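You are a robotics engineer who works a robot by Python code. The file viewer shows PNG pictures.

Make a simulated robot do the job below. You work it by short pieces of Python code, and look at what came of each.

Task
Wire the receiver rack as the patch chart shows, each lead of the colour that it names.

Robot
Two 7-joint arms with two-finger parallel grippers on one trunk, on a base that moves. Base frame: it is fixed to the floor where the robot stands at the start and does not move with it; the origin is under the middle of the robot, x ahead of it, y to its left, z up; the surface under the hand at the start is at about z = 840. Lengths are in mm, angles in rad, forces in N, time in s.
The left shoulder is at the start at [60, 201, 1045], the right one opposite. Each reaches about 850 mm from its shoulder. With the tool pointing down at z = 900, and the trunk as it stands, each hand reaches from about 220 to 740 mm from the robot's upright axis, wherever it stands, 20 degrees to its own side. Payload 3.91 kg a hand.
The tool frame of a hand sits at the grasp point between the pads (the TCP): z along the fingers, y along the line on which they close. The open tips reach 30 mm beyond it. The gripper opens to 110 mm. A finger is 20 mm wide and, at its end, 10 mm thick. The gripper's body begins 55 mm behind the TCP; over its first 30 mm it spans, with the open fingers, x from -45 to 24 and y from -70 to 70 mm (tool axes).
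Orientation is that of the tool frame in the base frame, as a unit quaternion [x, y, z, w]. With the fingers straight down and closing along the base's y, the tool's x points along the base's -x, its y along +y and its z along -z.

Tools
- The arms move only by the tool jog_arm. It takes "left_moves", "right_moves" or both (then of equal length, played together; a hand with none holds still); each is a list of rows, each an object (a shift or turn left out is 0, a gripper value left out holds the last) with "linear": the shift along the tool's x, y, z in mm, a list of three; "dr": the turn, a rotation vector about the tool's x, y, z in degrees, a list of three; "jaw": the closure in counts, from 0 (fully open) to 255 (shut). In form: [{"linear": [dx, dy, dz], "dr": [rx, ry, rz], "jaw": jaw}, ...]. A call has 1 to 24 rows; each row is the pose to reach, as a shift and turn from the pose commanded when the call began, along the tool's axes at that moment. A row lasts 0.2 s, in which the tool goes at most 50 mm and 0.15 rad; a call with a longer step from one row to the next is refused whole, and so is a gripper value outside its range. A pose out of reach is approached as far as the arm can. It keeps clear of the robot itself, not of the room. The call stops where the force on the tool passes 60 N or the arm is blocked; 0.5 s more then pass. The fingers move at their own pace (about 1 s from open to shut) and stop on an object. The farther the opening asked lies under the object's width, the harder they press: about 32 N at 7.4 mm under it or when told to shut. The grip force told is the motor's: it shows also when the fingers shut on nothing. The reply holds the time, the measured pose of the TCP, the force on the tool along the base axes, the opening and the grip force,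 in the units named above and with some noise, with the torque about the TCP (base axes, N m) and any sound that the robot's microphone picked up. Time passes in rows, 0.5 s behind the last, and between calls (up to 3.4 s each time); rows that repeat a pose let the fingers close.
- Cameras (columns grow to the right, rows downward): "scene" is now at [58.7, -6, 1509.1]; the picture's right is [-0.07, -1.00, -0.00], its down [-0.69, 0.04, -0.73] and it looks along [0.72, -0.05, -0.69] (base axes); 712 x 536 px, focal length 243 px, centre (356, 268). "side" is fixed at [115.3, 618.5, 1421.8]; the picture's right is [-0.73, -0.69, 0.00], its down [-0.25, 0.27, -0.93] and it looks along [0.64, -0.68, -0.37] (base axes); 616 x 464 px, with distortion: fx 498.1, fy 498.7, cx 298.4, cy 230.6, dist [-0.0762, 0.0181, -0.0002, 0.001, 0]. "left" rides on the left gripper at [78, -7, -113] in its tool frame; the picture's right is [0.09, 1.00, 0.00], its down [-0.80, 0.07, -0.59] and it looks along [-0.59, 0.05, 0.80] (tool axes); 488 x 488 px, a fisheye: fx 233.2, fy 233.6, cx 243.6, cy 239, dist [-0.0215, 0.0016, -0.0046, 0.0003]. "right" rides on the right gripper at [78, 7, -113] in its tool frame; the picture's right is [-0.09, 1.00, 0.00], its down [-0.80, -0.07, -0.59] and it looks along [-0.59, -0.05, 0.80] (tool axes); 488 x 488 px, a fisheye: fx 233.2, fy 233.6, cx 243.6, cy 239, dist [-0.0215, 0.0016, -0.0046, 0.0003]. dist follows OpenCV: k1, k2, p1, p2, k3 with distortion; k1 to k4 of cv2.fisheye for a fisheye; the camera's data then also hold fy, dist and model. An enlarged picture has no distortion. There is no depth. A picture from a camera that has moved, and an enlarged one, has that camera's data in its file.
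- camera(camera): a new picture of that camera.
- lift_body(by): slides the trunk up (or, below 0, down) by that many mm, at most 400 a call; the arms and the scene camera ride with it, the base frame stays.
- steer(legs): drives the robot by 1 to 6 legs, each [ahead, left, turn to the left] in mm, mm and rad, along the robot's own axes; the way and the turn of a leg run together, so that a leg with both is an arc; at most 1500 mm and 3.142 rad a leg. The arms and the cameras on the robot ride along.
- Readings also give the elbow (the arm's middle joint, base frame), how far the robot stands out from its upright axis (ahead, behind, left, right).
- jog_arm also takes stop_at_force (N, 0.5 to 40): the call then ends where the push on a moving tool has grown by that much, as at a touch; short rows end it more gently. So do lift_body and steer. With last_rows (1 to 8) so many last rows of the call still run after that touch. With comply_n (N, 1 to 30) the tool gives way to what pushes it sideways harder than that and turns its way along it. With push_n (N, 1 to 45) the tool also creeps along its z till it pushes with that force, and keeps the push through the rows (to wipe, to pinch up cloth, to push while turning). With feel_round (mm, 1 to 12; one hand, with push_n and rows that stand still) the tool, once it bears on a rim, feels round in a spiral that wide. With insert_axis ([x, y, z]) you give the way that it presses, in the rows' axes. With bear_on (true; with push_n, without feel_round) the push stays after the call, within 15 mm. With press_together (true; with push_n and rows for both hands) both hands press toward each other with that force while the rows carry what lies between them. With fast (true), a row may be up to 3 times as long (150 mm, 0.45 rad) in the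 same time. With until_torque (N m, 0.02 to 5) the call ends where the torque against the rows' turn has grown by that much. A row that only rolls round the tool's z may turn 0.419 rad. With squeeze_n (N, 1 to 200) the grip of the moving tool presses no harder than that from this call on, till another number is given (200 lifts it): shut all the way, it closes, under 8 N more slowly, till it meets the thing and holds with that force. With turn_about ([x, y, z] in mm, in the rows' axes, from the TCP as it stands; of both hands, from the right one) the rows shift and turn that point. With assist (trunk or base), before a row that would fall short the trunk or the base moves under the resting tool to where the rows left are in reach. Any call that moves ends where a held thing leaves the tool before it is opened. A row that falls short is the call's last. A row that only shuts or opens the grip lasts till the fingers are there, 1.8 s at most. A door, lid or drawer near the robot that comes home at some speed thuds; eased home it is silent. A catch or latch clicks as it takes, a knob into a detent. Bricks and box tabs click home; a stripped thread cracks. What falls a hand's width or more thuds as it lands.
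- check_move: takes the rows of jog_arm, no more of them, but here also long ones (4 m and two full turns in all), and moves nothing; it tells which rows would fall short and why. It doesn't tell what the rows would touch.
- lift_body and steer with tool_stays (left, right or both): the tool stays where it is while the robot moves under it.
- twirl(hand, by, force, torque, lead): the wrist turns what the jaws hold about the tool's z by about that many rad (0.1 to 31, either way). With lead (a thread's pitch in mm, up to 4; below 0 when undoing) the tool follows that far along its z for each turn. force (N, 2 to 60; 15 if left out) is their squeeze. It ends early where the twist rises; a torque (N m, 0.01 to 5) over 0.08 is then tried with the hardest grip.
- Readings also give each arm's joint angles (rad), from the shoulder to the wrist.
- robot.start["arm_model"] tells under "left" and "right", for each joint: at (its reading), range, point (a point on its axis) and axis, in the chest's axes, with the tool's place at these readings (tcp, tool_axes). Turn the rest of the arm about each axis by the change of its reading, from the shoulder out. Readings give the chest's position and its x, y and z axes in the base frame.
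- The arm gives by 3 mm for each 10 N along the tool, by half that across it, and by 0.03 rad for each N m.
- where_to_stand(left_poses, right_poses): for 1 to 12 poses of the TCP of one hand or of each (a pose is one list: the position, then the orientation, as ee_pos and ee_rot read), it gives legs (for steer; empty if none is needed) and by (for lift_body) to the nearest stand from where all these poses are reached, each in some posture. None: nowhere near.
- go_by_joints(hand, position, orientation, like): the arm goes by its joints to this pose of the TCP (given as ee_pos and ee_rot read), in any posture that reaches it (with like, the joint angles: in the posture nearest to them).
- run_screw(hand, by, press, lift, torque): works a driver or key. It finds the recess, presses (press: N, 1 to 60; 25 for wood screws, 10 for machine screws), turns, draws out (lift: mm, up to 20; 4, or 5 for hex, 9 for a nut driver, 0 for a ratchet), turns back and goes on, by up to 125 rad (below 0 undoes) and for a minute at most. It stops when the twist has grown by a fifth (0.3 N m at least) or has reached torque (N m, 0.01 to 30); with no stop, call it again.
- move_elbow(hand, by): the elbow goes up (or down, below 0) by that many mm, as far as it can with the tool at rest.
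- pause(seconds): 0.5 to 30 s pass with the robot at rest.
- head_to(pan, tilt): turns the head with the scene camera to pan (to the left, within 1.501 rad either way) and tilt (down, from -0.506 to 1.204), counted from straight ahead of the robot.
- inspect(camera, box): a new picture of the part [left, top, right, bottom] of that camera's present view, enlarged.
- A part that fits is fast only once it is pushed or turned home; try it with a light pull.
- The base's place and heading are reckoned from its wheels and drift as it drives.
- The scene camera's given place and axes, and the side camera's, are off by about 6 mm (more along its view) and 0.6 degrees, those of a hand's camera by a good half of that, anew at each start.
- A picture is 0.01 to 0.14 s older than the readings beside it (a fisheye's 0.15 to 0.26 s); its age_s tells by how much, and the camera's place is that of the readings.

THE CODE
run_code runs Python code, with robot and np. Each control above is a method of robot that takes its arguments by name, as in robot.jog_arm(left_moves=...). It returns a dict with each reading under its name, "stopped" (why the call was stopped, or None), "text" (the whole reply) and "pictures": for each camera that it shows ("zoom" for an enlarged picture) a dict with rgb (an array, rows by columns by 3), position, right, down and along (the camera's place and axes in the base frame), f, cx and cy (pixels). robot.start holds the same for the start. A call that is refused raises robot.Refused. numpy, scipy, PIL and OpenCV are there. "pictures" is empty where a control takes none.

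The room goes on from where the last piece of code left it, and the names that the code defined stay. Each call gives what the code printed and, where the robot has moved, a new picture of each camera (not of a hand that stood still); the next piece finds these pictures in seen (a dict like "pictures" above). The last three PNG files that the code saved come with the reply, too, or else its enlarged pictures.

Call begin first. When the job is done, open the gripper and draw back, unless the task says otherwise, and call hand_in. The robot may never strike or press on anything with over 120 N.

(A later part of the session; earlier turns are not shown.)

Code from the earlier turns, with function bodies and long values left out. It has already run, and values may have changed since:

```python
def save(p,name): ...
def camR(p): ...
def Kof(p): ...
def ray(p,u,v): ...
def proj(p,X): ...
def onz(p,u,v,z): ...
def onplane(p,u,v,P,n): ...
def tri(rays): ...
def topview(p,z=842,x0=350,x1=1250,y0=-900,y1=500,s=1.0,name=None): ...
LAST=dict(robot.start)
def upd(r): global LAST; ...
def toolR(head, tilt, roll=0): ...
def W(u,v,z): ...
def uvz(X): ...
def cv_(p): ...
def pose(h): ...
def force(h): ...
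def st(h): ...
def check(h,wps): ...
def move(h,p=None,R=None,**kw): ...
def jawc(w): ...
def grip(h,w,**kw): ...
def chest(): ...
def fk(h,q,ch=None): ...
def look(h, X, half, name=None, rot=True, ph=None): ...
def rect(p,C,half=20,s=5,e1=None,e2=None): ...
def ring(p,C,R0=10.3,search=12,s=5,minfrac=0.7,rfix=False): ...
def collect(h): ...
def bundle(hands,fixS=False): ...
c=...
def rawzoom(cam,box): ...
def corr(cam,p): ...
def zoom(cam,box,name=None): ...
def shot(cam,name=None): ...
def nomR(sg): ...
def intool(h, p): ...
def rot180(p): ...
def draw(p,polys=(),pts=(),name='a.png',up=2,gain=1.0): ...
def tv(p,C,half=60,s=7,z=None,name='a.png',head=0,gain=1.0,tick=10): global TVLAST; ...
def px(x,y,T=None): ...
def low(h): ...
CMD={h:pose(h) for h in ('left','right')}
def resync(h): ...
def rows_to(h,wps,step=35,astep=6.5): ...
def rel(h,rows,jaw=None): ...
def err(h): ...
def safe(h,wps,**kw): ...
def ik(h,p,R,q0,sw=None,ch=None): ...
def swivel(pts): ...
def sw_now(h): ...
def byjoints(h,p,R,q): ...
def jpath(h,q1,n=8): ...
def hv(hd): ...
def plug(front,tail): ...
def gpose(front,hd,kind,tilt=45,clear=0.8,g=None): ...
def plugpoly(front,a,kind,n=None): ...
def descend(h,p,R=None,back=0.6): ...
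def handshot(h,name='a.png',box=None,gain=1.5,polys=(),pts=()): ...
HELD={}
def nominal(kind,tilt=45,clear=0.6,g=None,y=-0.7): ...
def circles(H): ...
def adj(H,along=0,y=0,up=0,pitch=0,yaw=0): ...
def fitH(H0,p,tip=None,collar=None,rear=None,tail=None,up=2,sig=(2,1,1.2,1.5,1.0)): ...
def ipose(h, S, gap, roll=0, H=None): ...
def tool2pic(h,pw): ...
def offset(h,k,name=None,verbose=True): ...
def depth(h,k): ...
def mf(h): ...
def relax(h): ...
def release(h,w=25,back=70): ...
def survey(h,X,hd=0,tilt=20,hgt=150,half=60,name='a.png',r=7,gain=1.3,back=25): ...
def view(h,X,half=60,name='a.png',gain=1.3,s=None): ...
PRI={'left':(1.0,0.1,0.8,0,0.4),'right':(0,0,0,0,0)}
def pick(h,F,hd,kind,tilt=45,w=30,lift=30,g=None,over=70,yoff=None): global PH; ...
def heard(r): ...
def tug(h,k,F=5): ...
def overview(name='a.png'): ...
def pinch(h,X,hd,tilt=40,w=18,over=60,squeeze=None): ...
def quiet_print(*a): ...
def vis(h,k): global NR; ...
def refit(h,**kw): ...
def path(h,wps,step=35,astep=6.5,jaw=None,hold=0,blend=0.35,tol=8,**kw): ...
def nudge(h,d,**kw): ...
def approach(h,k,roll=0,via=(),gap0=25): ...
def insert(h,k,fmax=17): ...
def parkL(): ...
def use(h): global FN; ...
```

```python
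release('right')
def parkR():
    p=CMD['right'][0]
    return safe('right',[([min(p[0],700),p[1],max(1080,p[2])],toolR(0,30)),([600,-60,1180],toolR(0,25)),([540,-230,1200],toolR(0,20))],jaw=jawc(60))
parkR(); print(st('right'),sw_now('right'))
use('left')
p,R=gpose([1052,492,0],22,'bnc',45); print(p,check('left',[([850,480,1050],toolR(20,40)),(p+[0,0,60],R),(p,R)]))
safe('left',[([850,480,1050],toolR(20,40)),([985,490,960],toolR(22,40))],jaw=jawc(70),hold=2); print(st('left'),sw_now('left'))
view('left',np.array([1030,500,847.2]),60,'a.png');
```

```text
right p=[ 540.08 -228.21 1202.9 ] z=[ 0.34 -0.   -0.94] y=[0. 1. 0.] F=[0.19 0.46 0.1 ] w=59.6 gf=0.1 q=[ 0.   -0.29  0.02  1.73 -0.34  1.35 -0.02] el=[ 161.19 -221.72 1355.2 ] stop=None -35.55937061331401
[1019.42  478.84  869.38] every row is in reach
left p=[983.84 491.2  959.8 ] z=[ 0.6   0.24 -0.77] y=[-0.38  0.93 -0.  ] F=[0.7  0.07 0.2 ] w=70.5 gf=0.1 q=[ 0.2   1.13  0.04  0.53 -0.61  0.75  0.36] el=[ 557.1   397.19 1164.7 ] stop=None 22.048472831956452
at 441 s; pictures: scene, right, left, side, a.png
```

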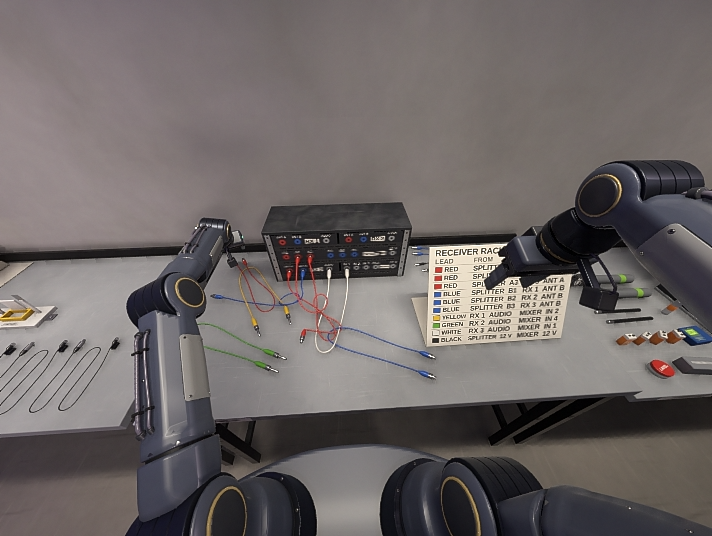

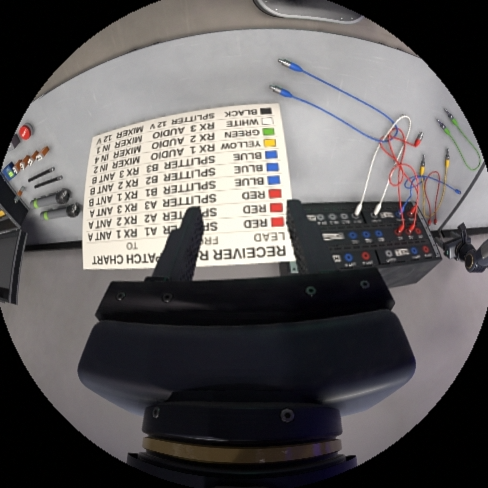

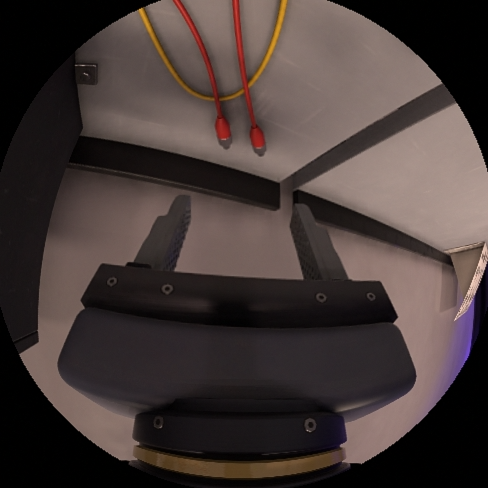

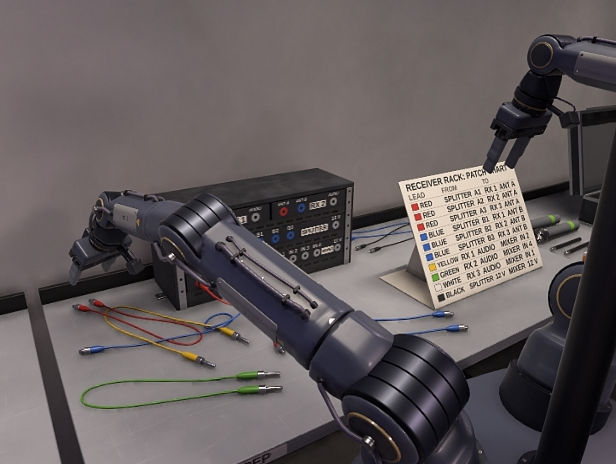

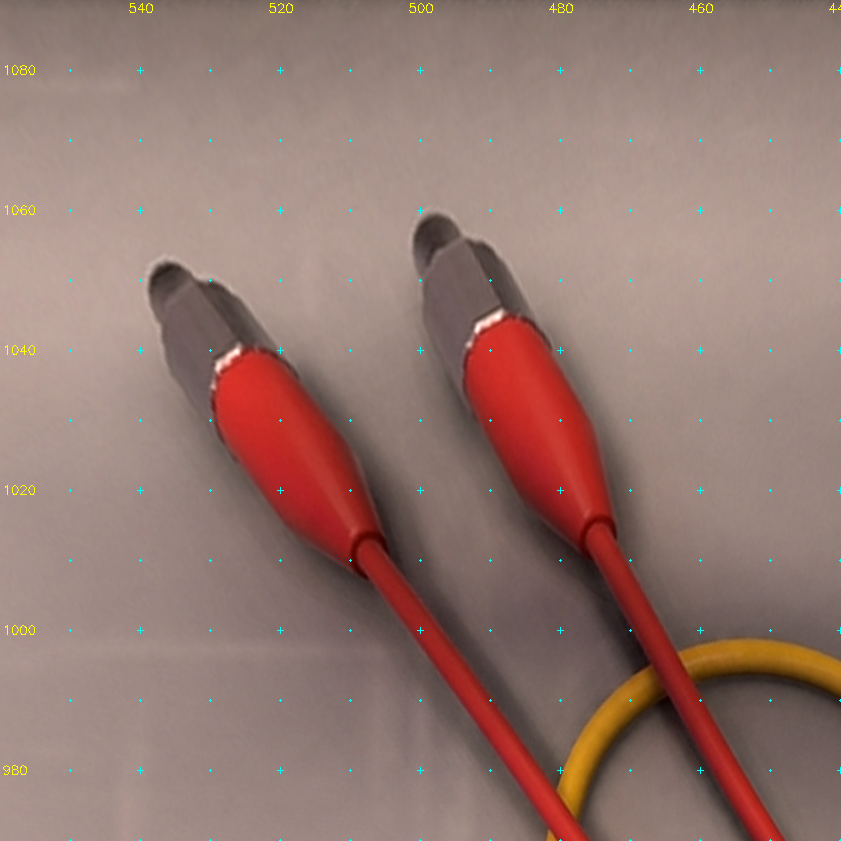

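```python
Fr=px(598,537)+39.2*hv(28.4); Fl=px(370,556)+39.2*hv(36.5)
for F,hd in ((Fr,28.4),(Fl,36.5)):
    for ti in (45,49):
        p,R=gpose(F,hd,'bnc',ti); q,e=ik('left',p,R,LAST['left_joint angles']); print(F,ti,q,round(e,1),fk('left',q)[2][5],check('left',[(p+[0,0,40],R),(p,R)]))
```

```text
[1047.77  493.22  847.2 ] 45 [ 0.18  1.43 -0.07  0.28 -0.69  0.66  0.59] 0.0 [ 889.28  407.59 1014.31] every row is in reach
[1047.77  493.22  847.2 ] 49 [ 0.15  1.37 -0.19  0.44 -0.74  0.52  0.75] 0.0 [ 879.75  402.44 1002.8 ] every row is in reach
[1042.08  530.46  847.2 ] 45 [ 0.21  1.53 -0.09  0.05 -0.69  0.79  0.64] 4.2 [ 892.52  422.75 1013.78] left hand would fall short: row 1, 2 (row 1: joint 4 at its end (1 is at the shoulder); short by 6.0 mm and 0.017 rad; no clear posture reaches the last pose from here; it does with the base 100.0 mm ahead and 0.0 to the left; with assist the robot looks for a place from which the rows are in reach)
[1042.08  530.46  847.2 ] 49 [ 0.19  1.46 -0.17  0.24 -0.76  0.66  0.8 ] 0.0 [ 888.53  416.92 1002.8 ] every row is in reach
at 441 s; pictures: scene, side
```

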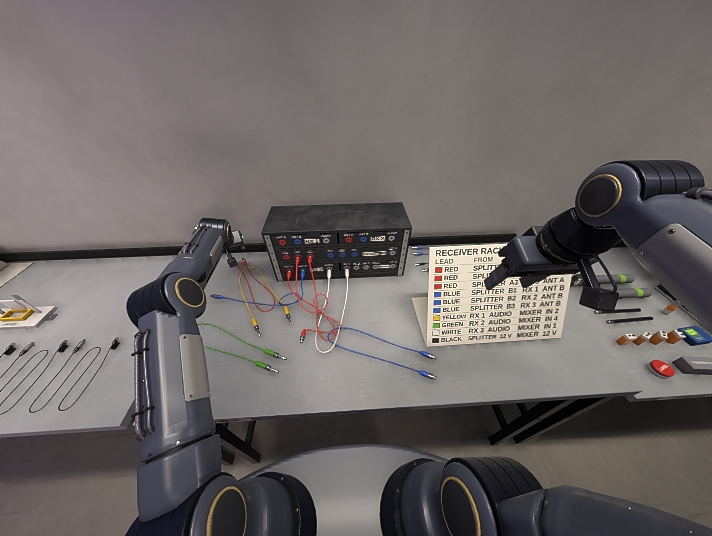

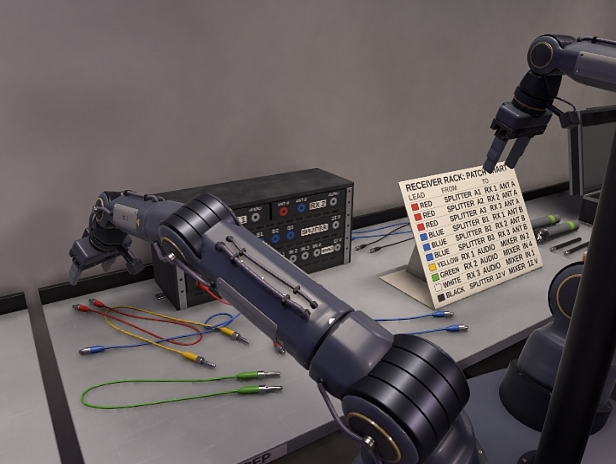

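```python
r=upd(robot.steer(legs=[[25,0,0]])); print(r['stopped'],LAST['robot x, y, heading'],chest()[0]); resync('left'); resync('right'); print(st('left'))
view('left',np.array([1030,500,847.2]),60,'a.png');
```

```text
None [234.5, 35.8, -0.243] [ 223.06   91.54 1051.6 ]
left p=[1011.7   490.65  959.8 ] z=[ 0.59  0.24 -0.77] y=[-0.37  0.93 -0.  ] F=[ 0.75 -0.53  0.1 ] w=70.5 gf=0.0 q=[ 0.2   1.13  0.04  0.53 -0.61  0.75  0.36] el=[ 582.37  400.   1165.8 ] stop=None
at 442 s; pictures: scene, right, left, side, a.png
```

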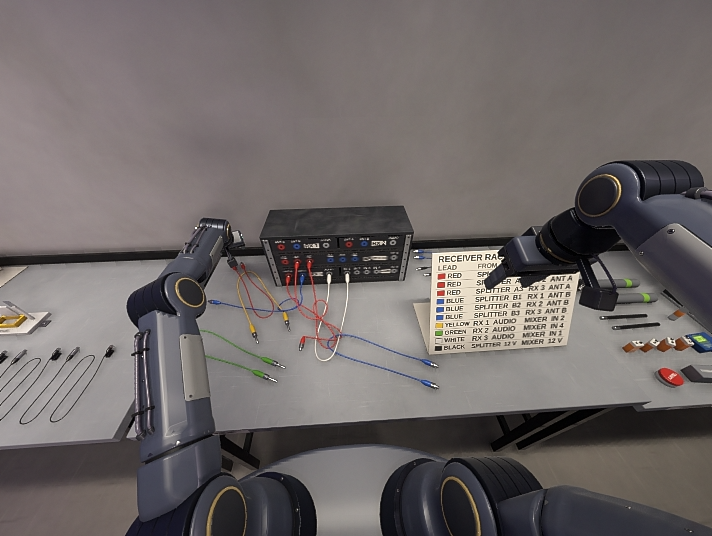

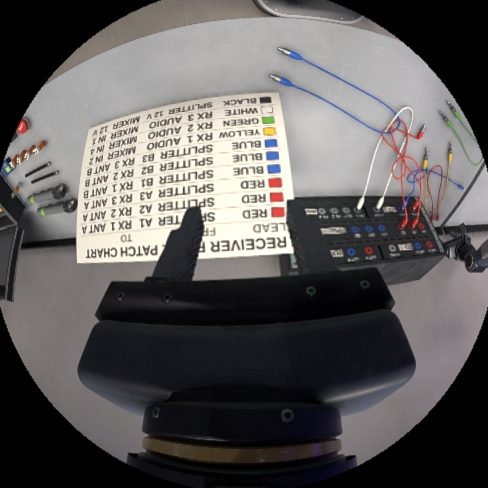

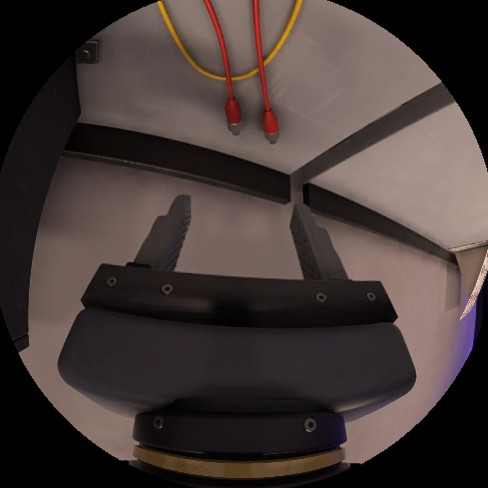

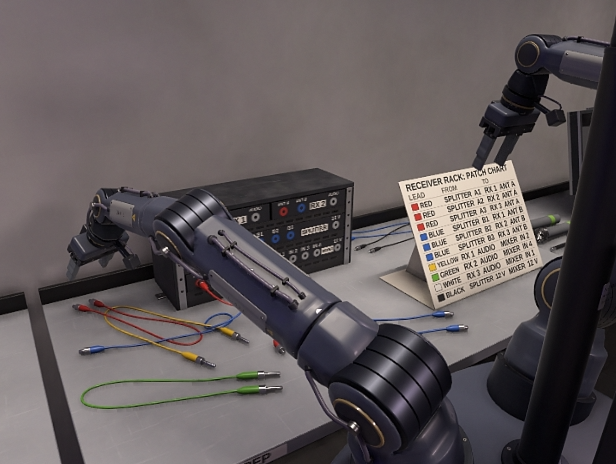

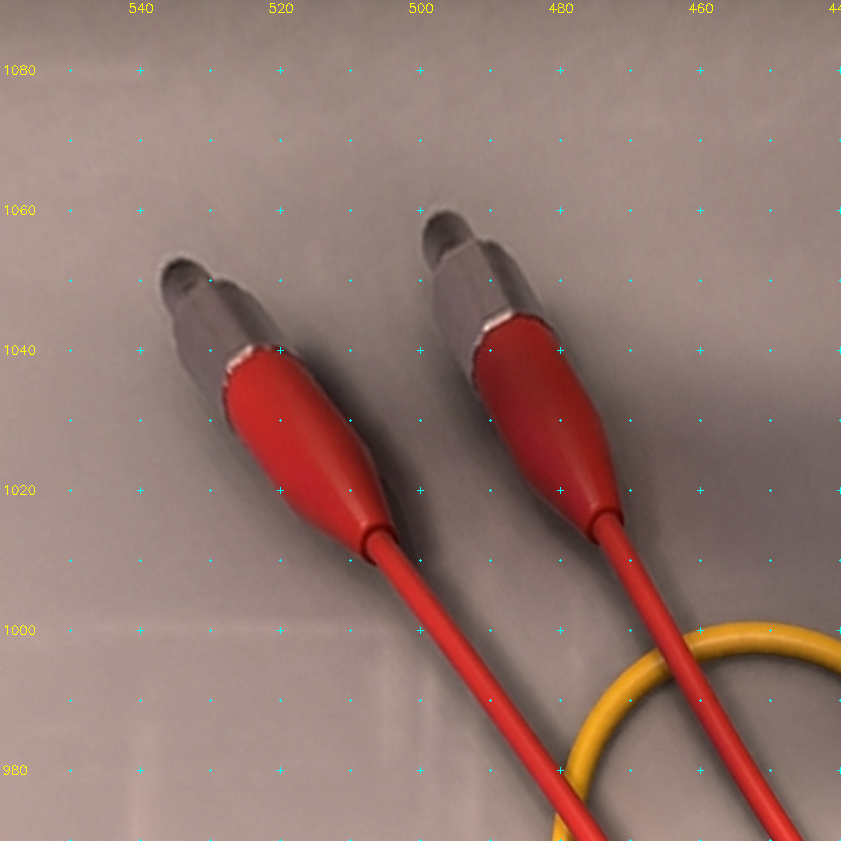

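```python
pick('left',px(380,546)+39.2*hv(36.5),36.5,'bnc',w=26,over=50)
if 11<LAST['left_grip_width']<15:
    r=safe('left',[([960,500,940],toolR(25,45)),([830,460,980],toolR(5,45)),([780,360,995],toolR(0,45)),([800,275,990],toolR(0,45))],step=12,astep=3,stop_at_force=5); print(st('left'),sw_now('left'))
    PH=handshot('left','b.png',polys=circles(HELD['left']))
```

```text
no touch 839.2
width 12.5
left p=[1012.87  508.26  896.3 ] z=[ 0.57  0.42 -0.71] y=[-0.59  0.8  -0.  ] F=[ 0.87 -0.19 -0.3 ] w=12.5 gf=31.8 q=[ 0.15  1.27 -0.21  0.52 -0.71  0.64  0.81] el=[ 600.41  372.77 1129.2 ] stop=None 8
left p=[799.56 275.46 988.2 ] z=[ 0.71  0.   -0.7 ] y=[-0.  1.  0.] F=[-0.61  0.36 -0.4 ] w=12.5 gf=32.0 q=[-0.68  0.61 -0.74  1.89 -0.69 -0.01  0.75] el=[ 432.17  270.61 1357.6 ] stop=None -2.6968925150947967
at 468 s; pictures: scene, left, side, a.png, b.png
```

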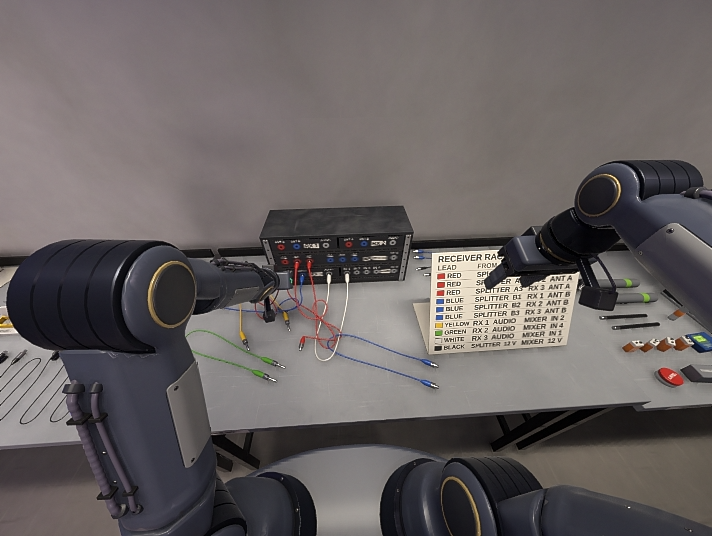

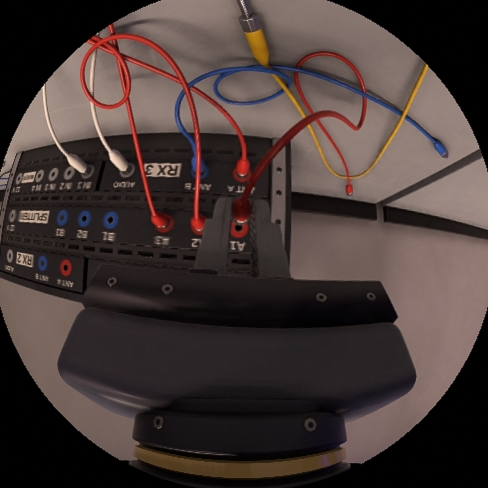

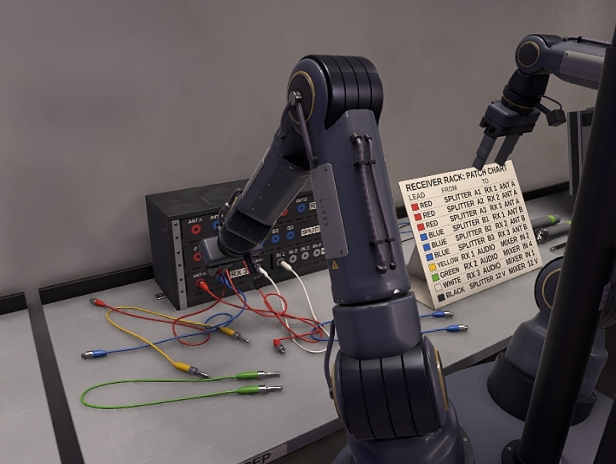

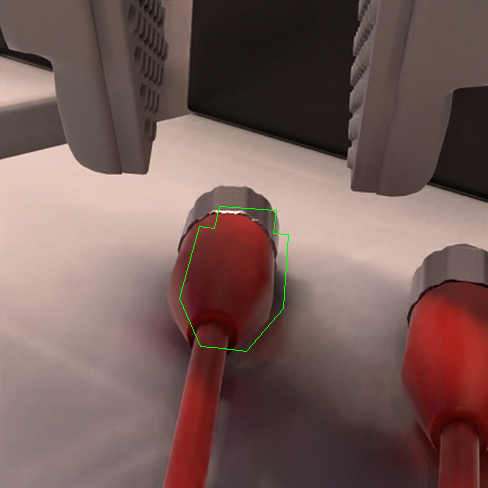

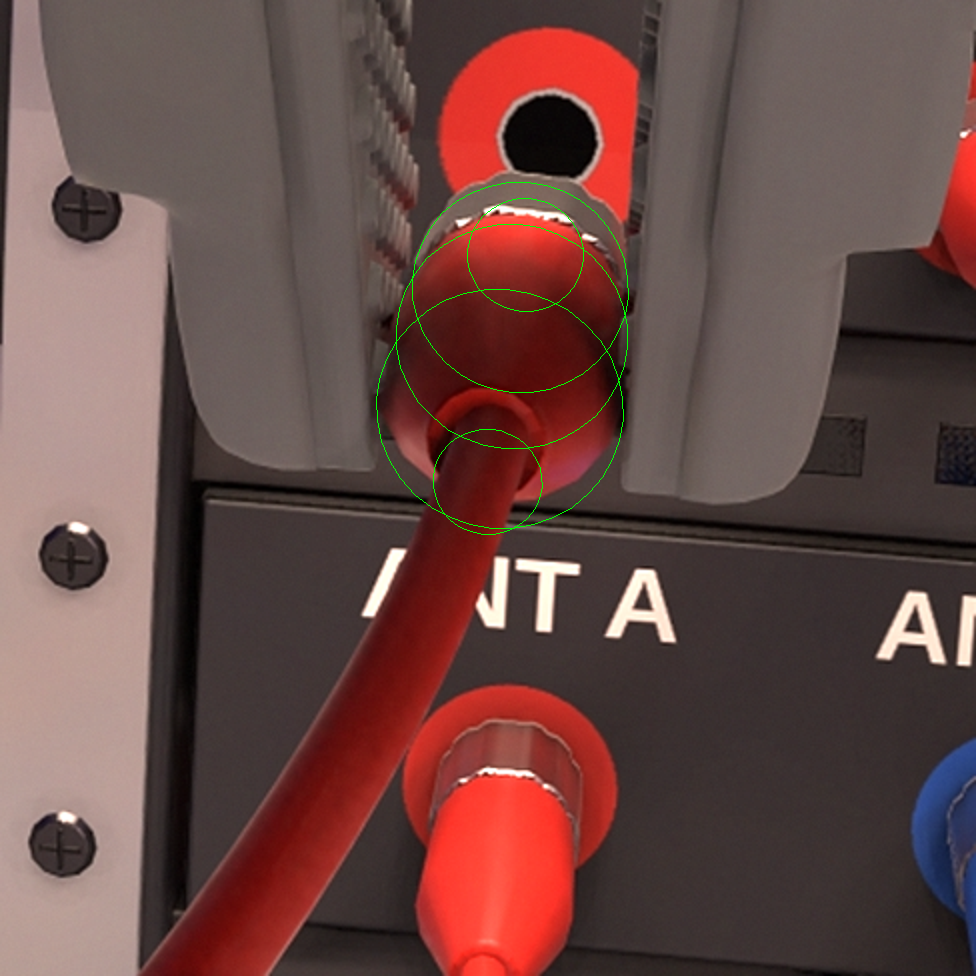

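```python
def reswivel(h,sw,umax=860):
    p,R=CMD[h]; q,e=ik(h,p,R,[-0.1,0.6,0.3,1.8,-1.6,0.6,1.5],sw); J=jpath(h,q); dev=np.linalg.norm(J-p,axis=1).max(); print(q,round(e,2),'dev',round(dev,1),J.max(0),J.min(0))
    if e<1 and dev<60 and J[:,0].max()<umax: byjoints(h,p,R,q); print(st(h),round(sw_now(h)))
nudge('left',[-30,0,10],step=10)
reswivel('left',28,umax=815)
PH=handshot('left','b.png',polys=circles(HELD['left']))
ps=shot('side'); p,R=pose('left'); c=proj(ps,p+R@[0,0,30]); zoom('side',[c[0]-40,c[1]-30,c[0]+40,c[1]+30],'a.png');
```

```text
[ 0.12  0.43  0.31  1.98 -1.72  0.46  1.51] 0.0 dev 49.7 [ 769.85  275.16 1002.08] [748.26 262.62 956.36]
Traceback (most recent call last):
  File "code60", line 6, in <module>
    reswivel('left',28,umax=815)
    ~~~~~~~~^^^^^^^^^^^^^^^^^^^^
  File "code60", line 4, in reswivel
    if e<1 and dev<60 and J[:,0].max()<umax: byjoints(h,p,R,q); print(st(h),round(sw_now(h)))
                                             ~~~~~~~~^^^^^^^^^
  File "code19", line 14, in byjoints
    r=upd(robot.go_by_joints(hand=h,position=list(TW.T@np.array(p,float)),orientation=list(Rot.from_matrix(TW.T@R).as_quat()),like=[float(x) for x in q]))
          ~~~~~~~~~~~~~~~~~~^^^^^^^^^^^^^^^^^^^^^^^^^^^^^^^^^^^^^^^^^^^^^^^^^^^^^^^^^^^^^^^^^^^^^^^^^^^^^^^^^^^^^^^^^^^^^^^^^^^^^^^^^^^^^^^^^^^^^^^^^^^^^
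Refused: it found no way there; nothing moved
at 470 s; pictures: scene, left, side
```

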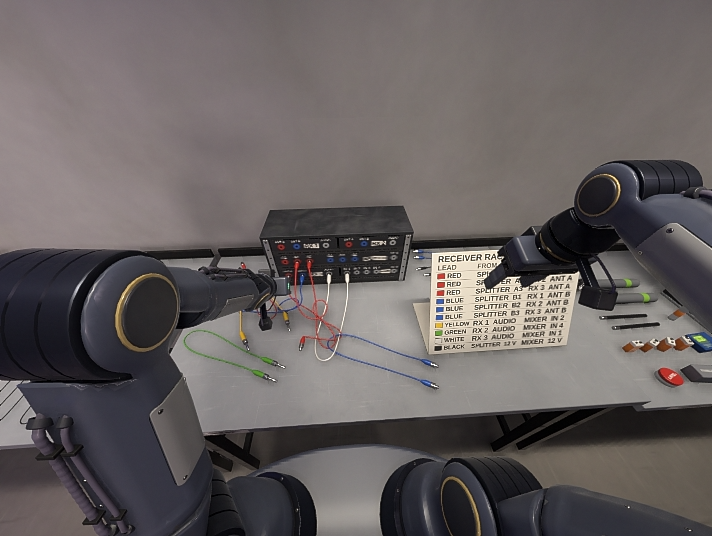

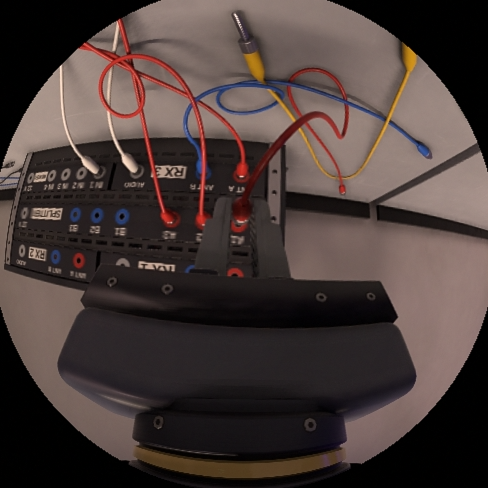

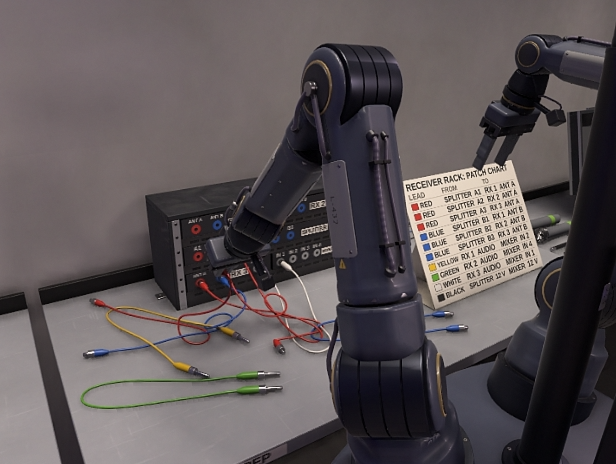

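```python
print(st('left'),sw_now('left'))
r=upd(robot.move_elbow(hand='left',by=-15)); print(st('left'),sw_now('left'),err('left'))
```

```text
left p=[769.29 274.49 999.3 ] z=[ 0.71 -0.   -0.7 ] y=[0. 1. 0.] F=[ 0.68  0.58 -0.6 ] w=12.5 gf=31.6 q=[-0.81  0.55 -0.85  1.99 -0.68 -0.01  0.74] el=[ 402.48  268.13 1365.6 ] stop=None -3.1531992471628754
left p=[769.51 274.03 999.6 ] z=[ 0.71 -0.   -0.7 ] y=[0. 1. 0.] F=[-0.61 -0.05 -0.2 ] w=12.5 gf=31.5 q=[-0.99  0.71 -1.14  1.99 -1.47 -0.22  1.65] el=[ 400.28  206.45 1356.1 ] stop=None -16.852965486519174 (array([-0.34, -1.13,  0.23]), array([-0., -0., -0.]))
at 471 s; pictures: scene, side
```

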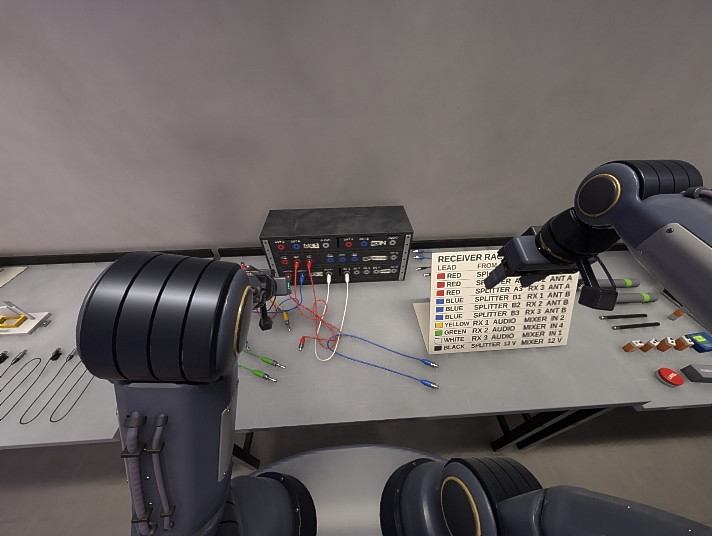

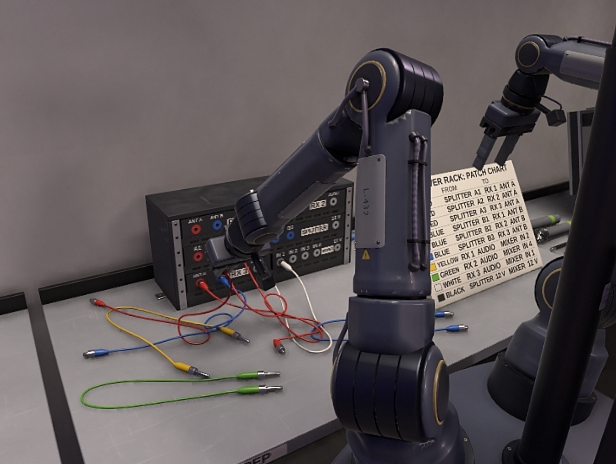

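```python
def reswivel(h,sw,umax=860,ds=12):
    p,R=CMD[h]
    for i in range(8):
        s0=sw_now(h)
        if abs(s0-sw)<4: break
        s1=s0+np.clip(sw-s0,-ds,ds); q0=np.array(LAST[h+'_joint angles']); q,e=ik(h,p,R,q0,s1); J=jpath(h,q); dev=np.linalg.norm(J-p,axis=1).max(); print(round(s1),q,round(e,2),'dev',round(dev,1))
        if not(e<1 and dev<40 and J[:,0].max()<umax): break
        try: byjoints(h,p,R,q)
        except robot.Refused as ex: print(ex); break
    print(st(h),round(sw_now(h)))
reswivel('left',30,umax=815,ds=20)
PH=handshot('left','b.png',polys=circles(HELD['left']))
ps=shot('side'); p,R=pose('left'); c=proj(ps,p+R@[0,0,30]); zoom('side',[c[0]-40,c[1]-30,c[0]+40,c[1]+30],'a.png');
```

```text
3 [-0.67  0.49 -0.66  1.98 -1.69  0.08  1.7 ] 0.0 dev 11.6
24 [-0.01  0.42  0.16  1.98 -1.71  0.4   1.53] 0.0 dev 13.2
30 [ 0.18  0.44  0.39  1.98 -1.73  0.49  1.5 ] 0.0 dev 2.5
left p=[770.68 274.74 998.7 ] z=[ 0.71  0.   -0.71] y=[-0.  1.  0.] F=[-0.02  0.51 -0.9 ] w=12.5 gf=32.5 q=[ 0.14  0.43  0.35  1.98 -1.71  0.48  1.5 ] el=[ 420.89  416.32 1332.2 ] stop=None 29
at 475 s; pictures: scene, side, b.png, a.png
```

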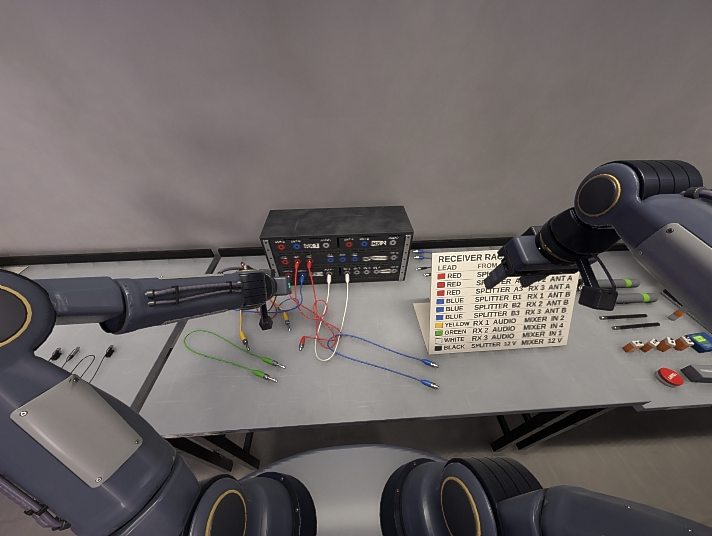

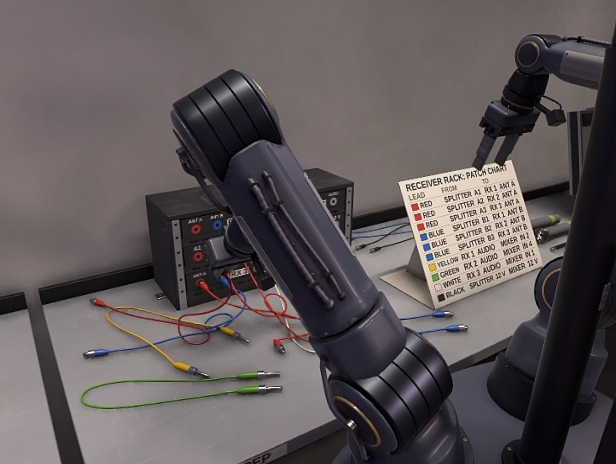

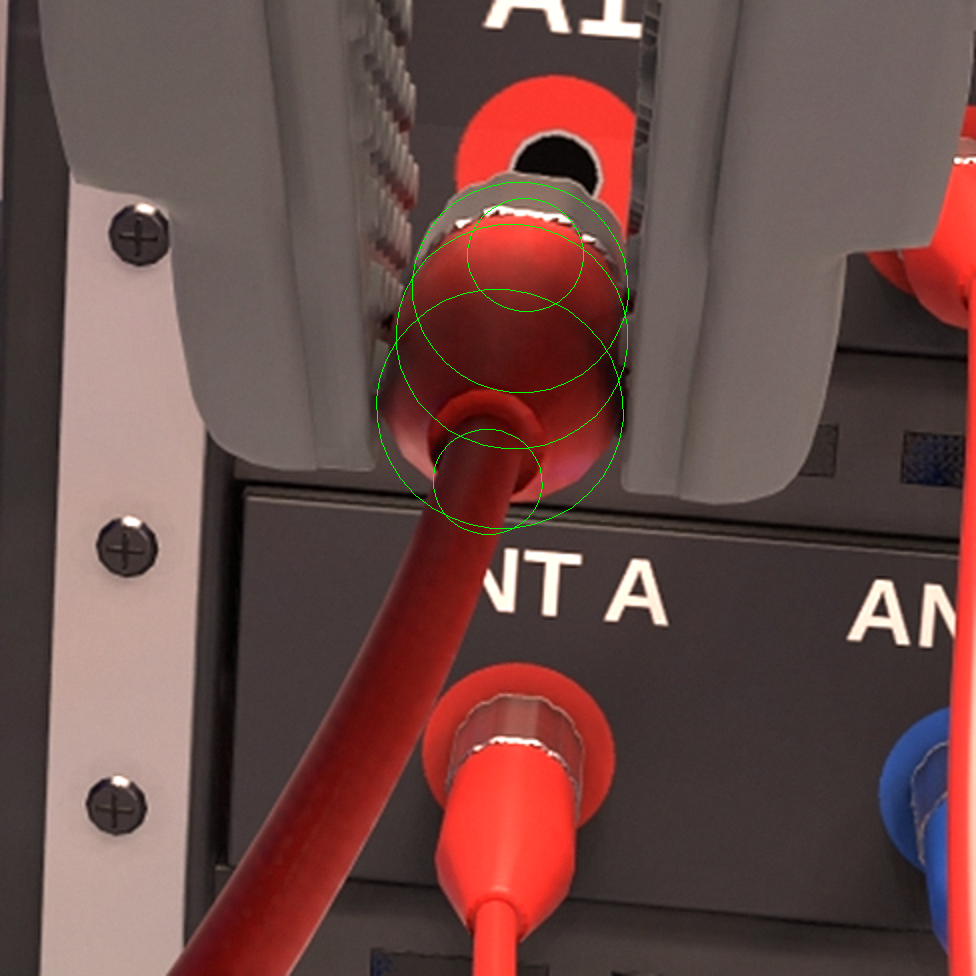

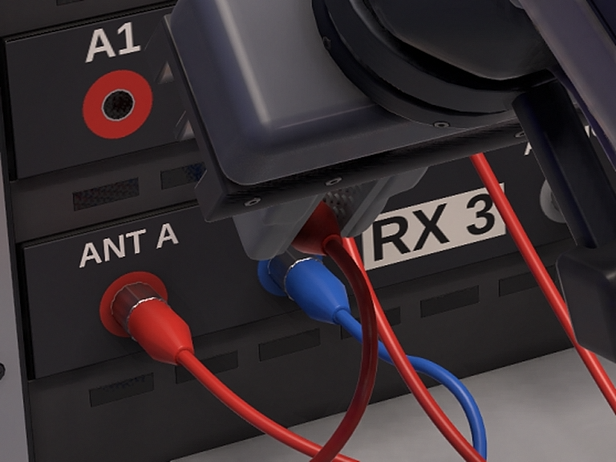

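```python
H0=HELD['left']; HELD['left']=adj(H0,along=3.5)
refit('left',collar=(520,171),rear=(510,207),tail=(486,444),sig=(2,1,1.0,3,1.5))
draw(PH,circles(HELD['left']),name='b.png',gain=1.5)
def cross(h,o,half=12,name='a.png'):
    p,R=pose(h); H=HELD[h]; X=p+R@H['front']; pz=look(o,X,half)
    draw(pz,[[p+R@x for x in c] for c in circles(H)]+[[p+R@np.array(x) for x in [[10,s*6.5,-20],[10,s*6.5,30],[-10,s*6.5,30],[-10,s*6.5,-20]]] for s in (1,-1)],name=name,gain=1.2); return pz
cross('left','right');
```

```text
adj along,y,up,pitch,yaw [ 0.41  0.28  0.32 -1.25 -0.21] res [-0.21  0.    0.28 -0.01 -0.03  0.07]
at 475 s; pictures: b.png, a.png
```

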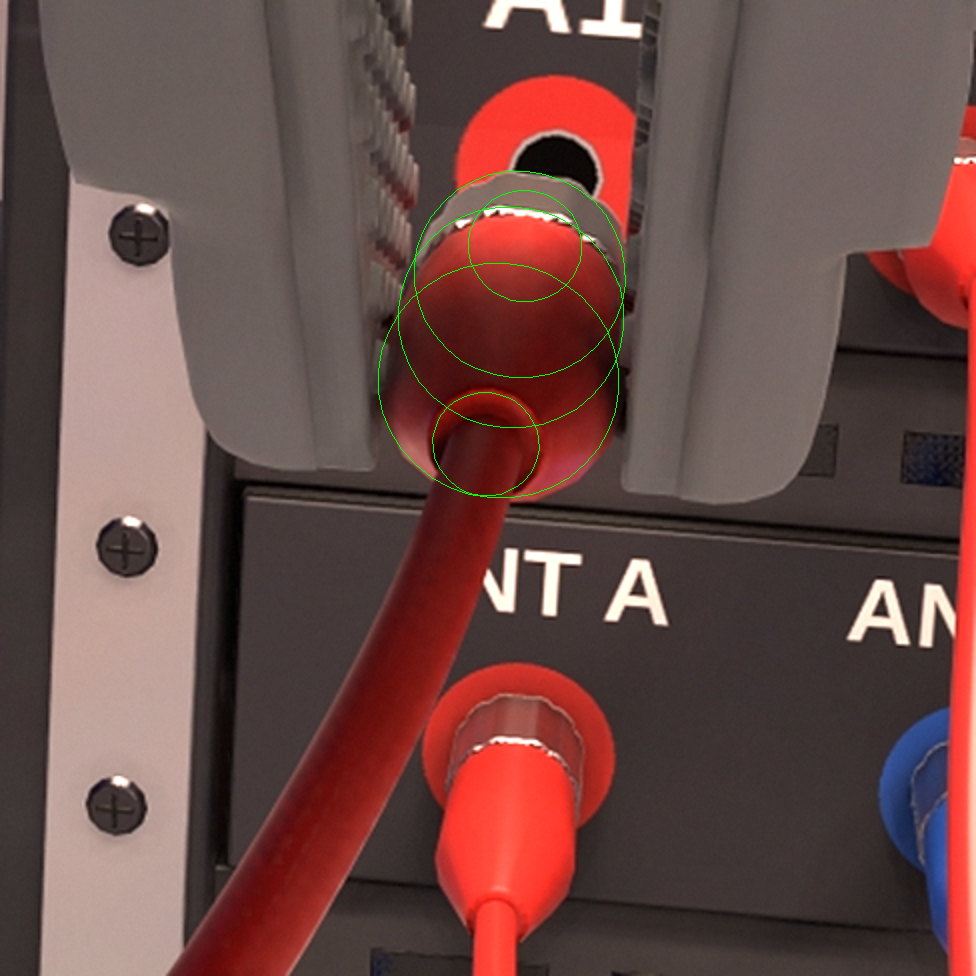

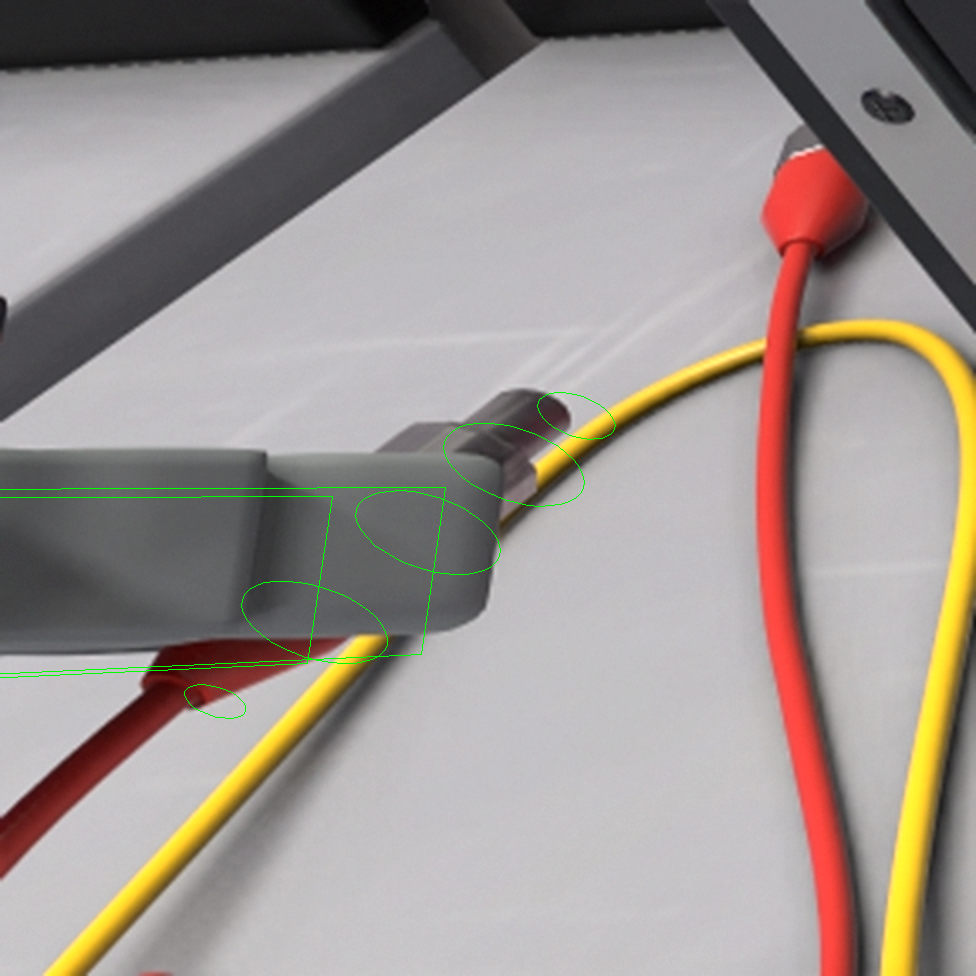

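```python
if approach('left','A1') and insert('left','A1'): tug('left','A1')
```

```text
A1 gap 25.7 lat [0.72 0.68] frac 0.43 nb 2 [0.51 0.29] axis err deg [0.1  0.11]
A1 gap 10.2 lat [1.38 0.03] frac 0.33 nb 3 [ 1.   -0.29] axis err deg [0.13 0.01]
A1 gap 1.7 lat [-0.27  0.75] frac 0.31 nb 3 [-0.38  0.41] axis err deg [ 0.11 -0.07]
A1 gap 1.7 lat [-0.2   0.53] frac 0.32 nb 3 [-0.27  0.16] axis err deg [ 0.11 -0.06]
A1 gap 1.7 lat [-0.19  0.52] frac 0.32 nb 3 [-0.28  0.15] axis err deg [ 0.11 -0.06]
left p=[863.52 276.51 983.5 ] z=[ 0.72 -0.01 -0.69] y=[0.02 1.   0.  ] F=[ 0.34 -0.12  0.3 ] w=12.5 gf=31.5 q=[ 0.16  0.66  0.35  1.67 -1.64  0.46  1.29] el=[ 483.7  414.5 1291.6] stop=None 32
entry 5.45 [-2.87  0.64 -0.22]
8.49 [-7.42  0.83  0.37]
9.27 [-11.19   1.01   0.8 ]
10.92 [-9.71  1.07  0.23]
>> heard: snap
12.34 [-10.05   1.53   0.53]
13.79 [-12.36   0.03   0.56]
13.63 [-17.3   -0.05   0.3 ]
tug 13.74 -> 13.48 [ 5.17 -0.1  -4.24]
at 499 s; pictures: scene, left, side, a.png
```

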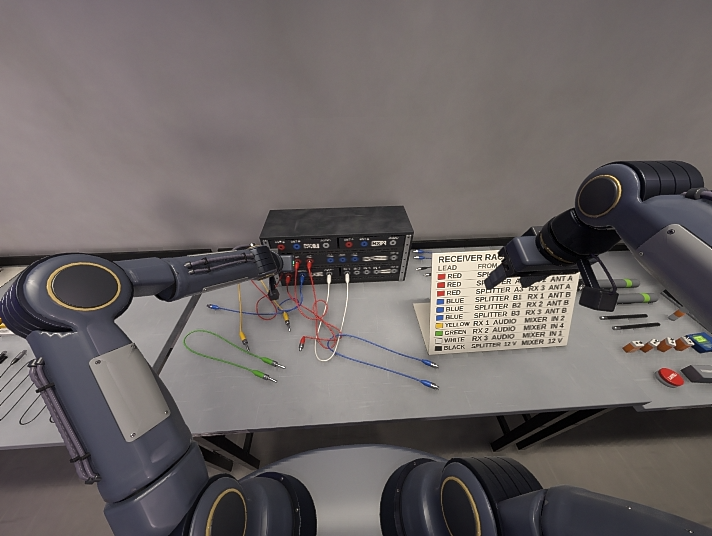

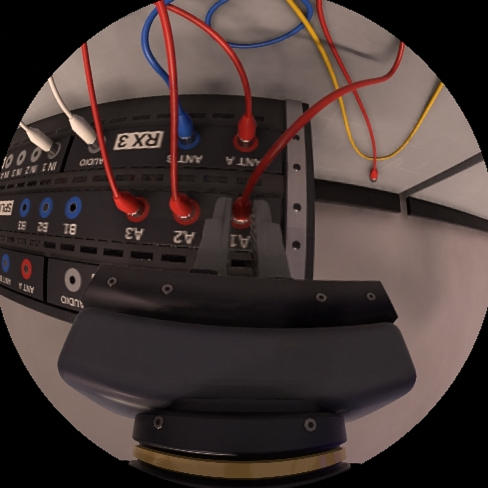

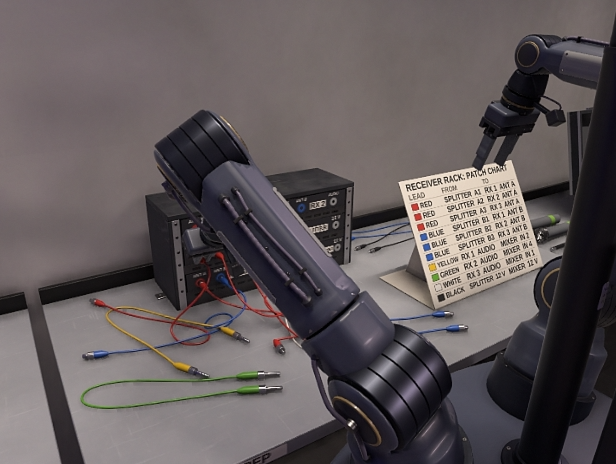

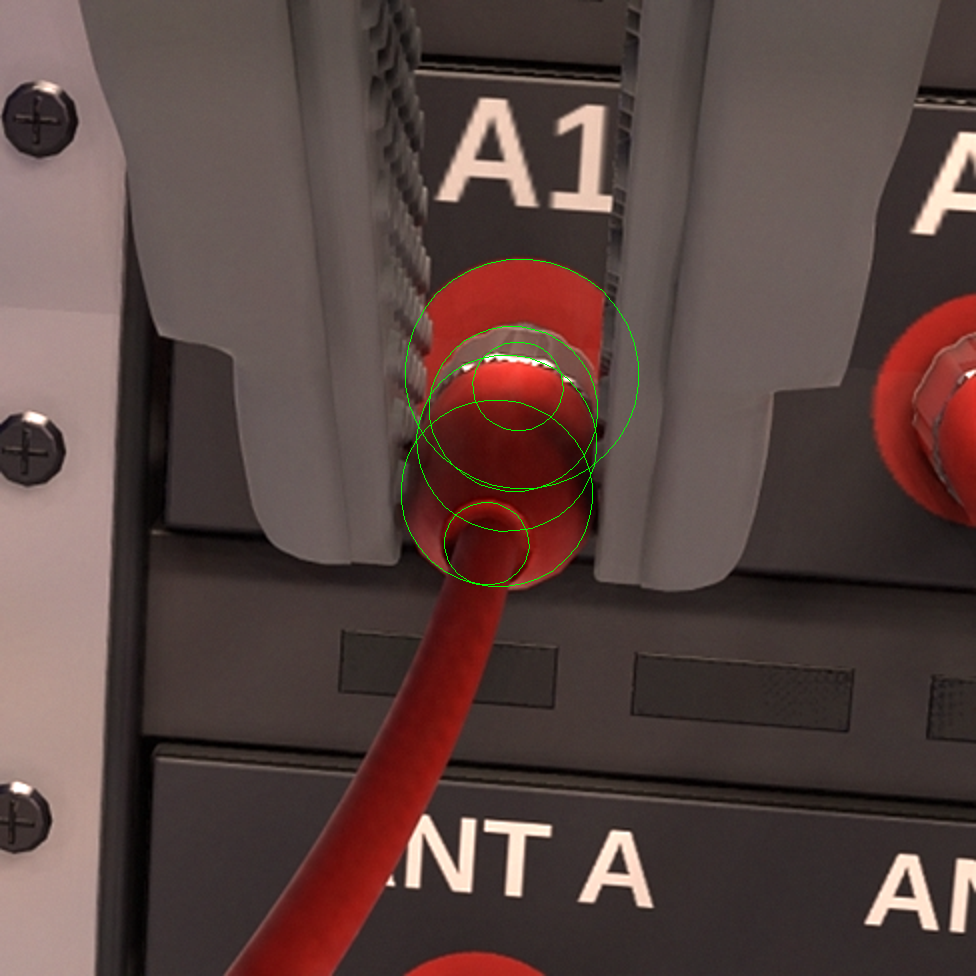

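```python
release('left')
safe('left',[([800,380,1050],toolR(0,35))],jaw=jawc(90),hold=2); view('left',np.array([850,400,845.]),200,'b.png');
safe('left',[([880,480,1020],toolR(15,40)),([1005,490,960],toolR(22,38))],jaw=jawc(70),hold=2); print(st('left'),sw_now('left'))
view('left',np.array([1030,490,847.2]),60,'a.png');
```

```text
left p=[1004.01  490.48  960.  ] z=[ 0.56  0.23 -0.79] y=[-0.37  0.93  0.  ] F=[0.  0.  0.4] w=69.6 gf=0.0 q=[ 0.29  1.15  0.41  0.52 -0.98  0.86  0.42] el=[ 575.55  423.96 1151.5 ] stop=None 41.46937140477689
at 509 s; pictures: scene, left, side, b.png, a.png
```

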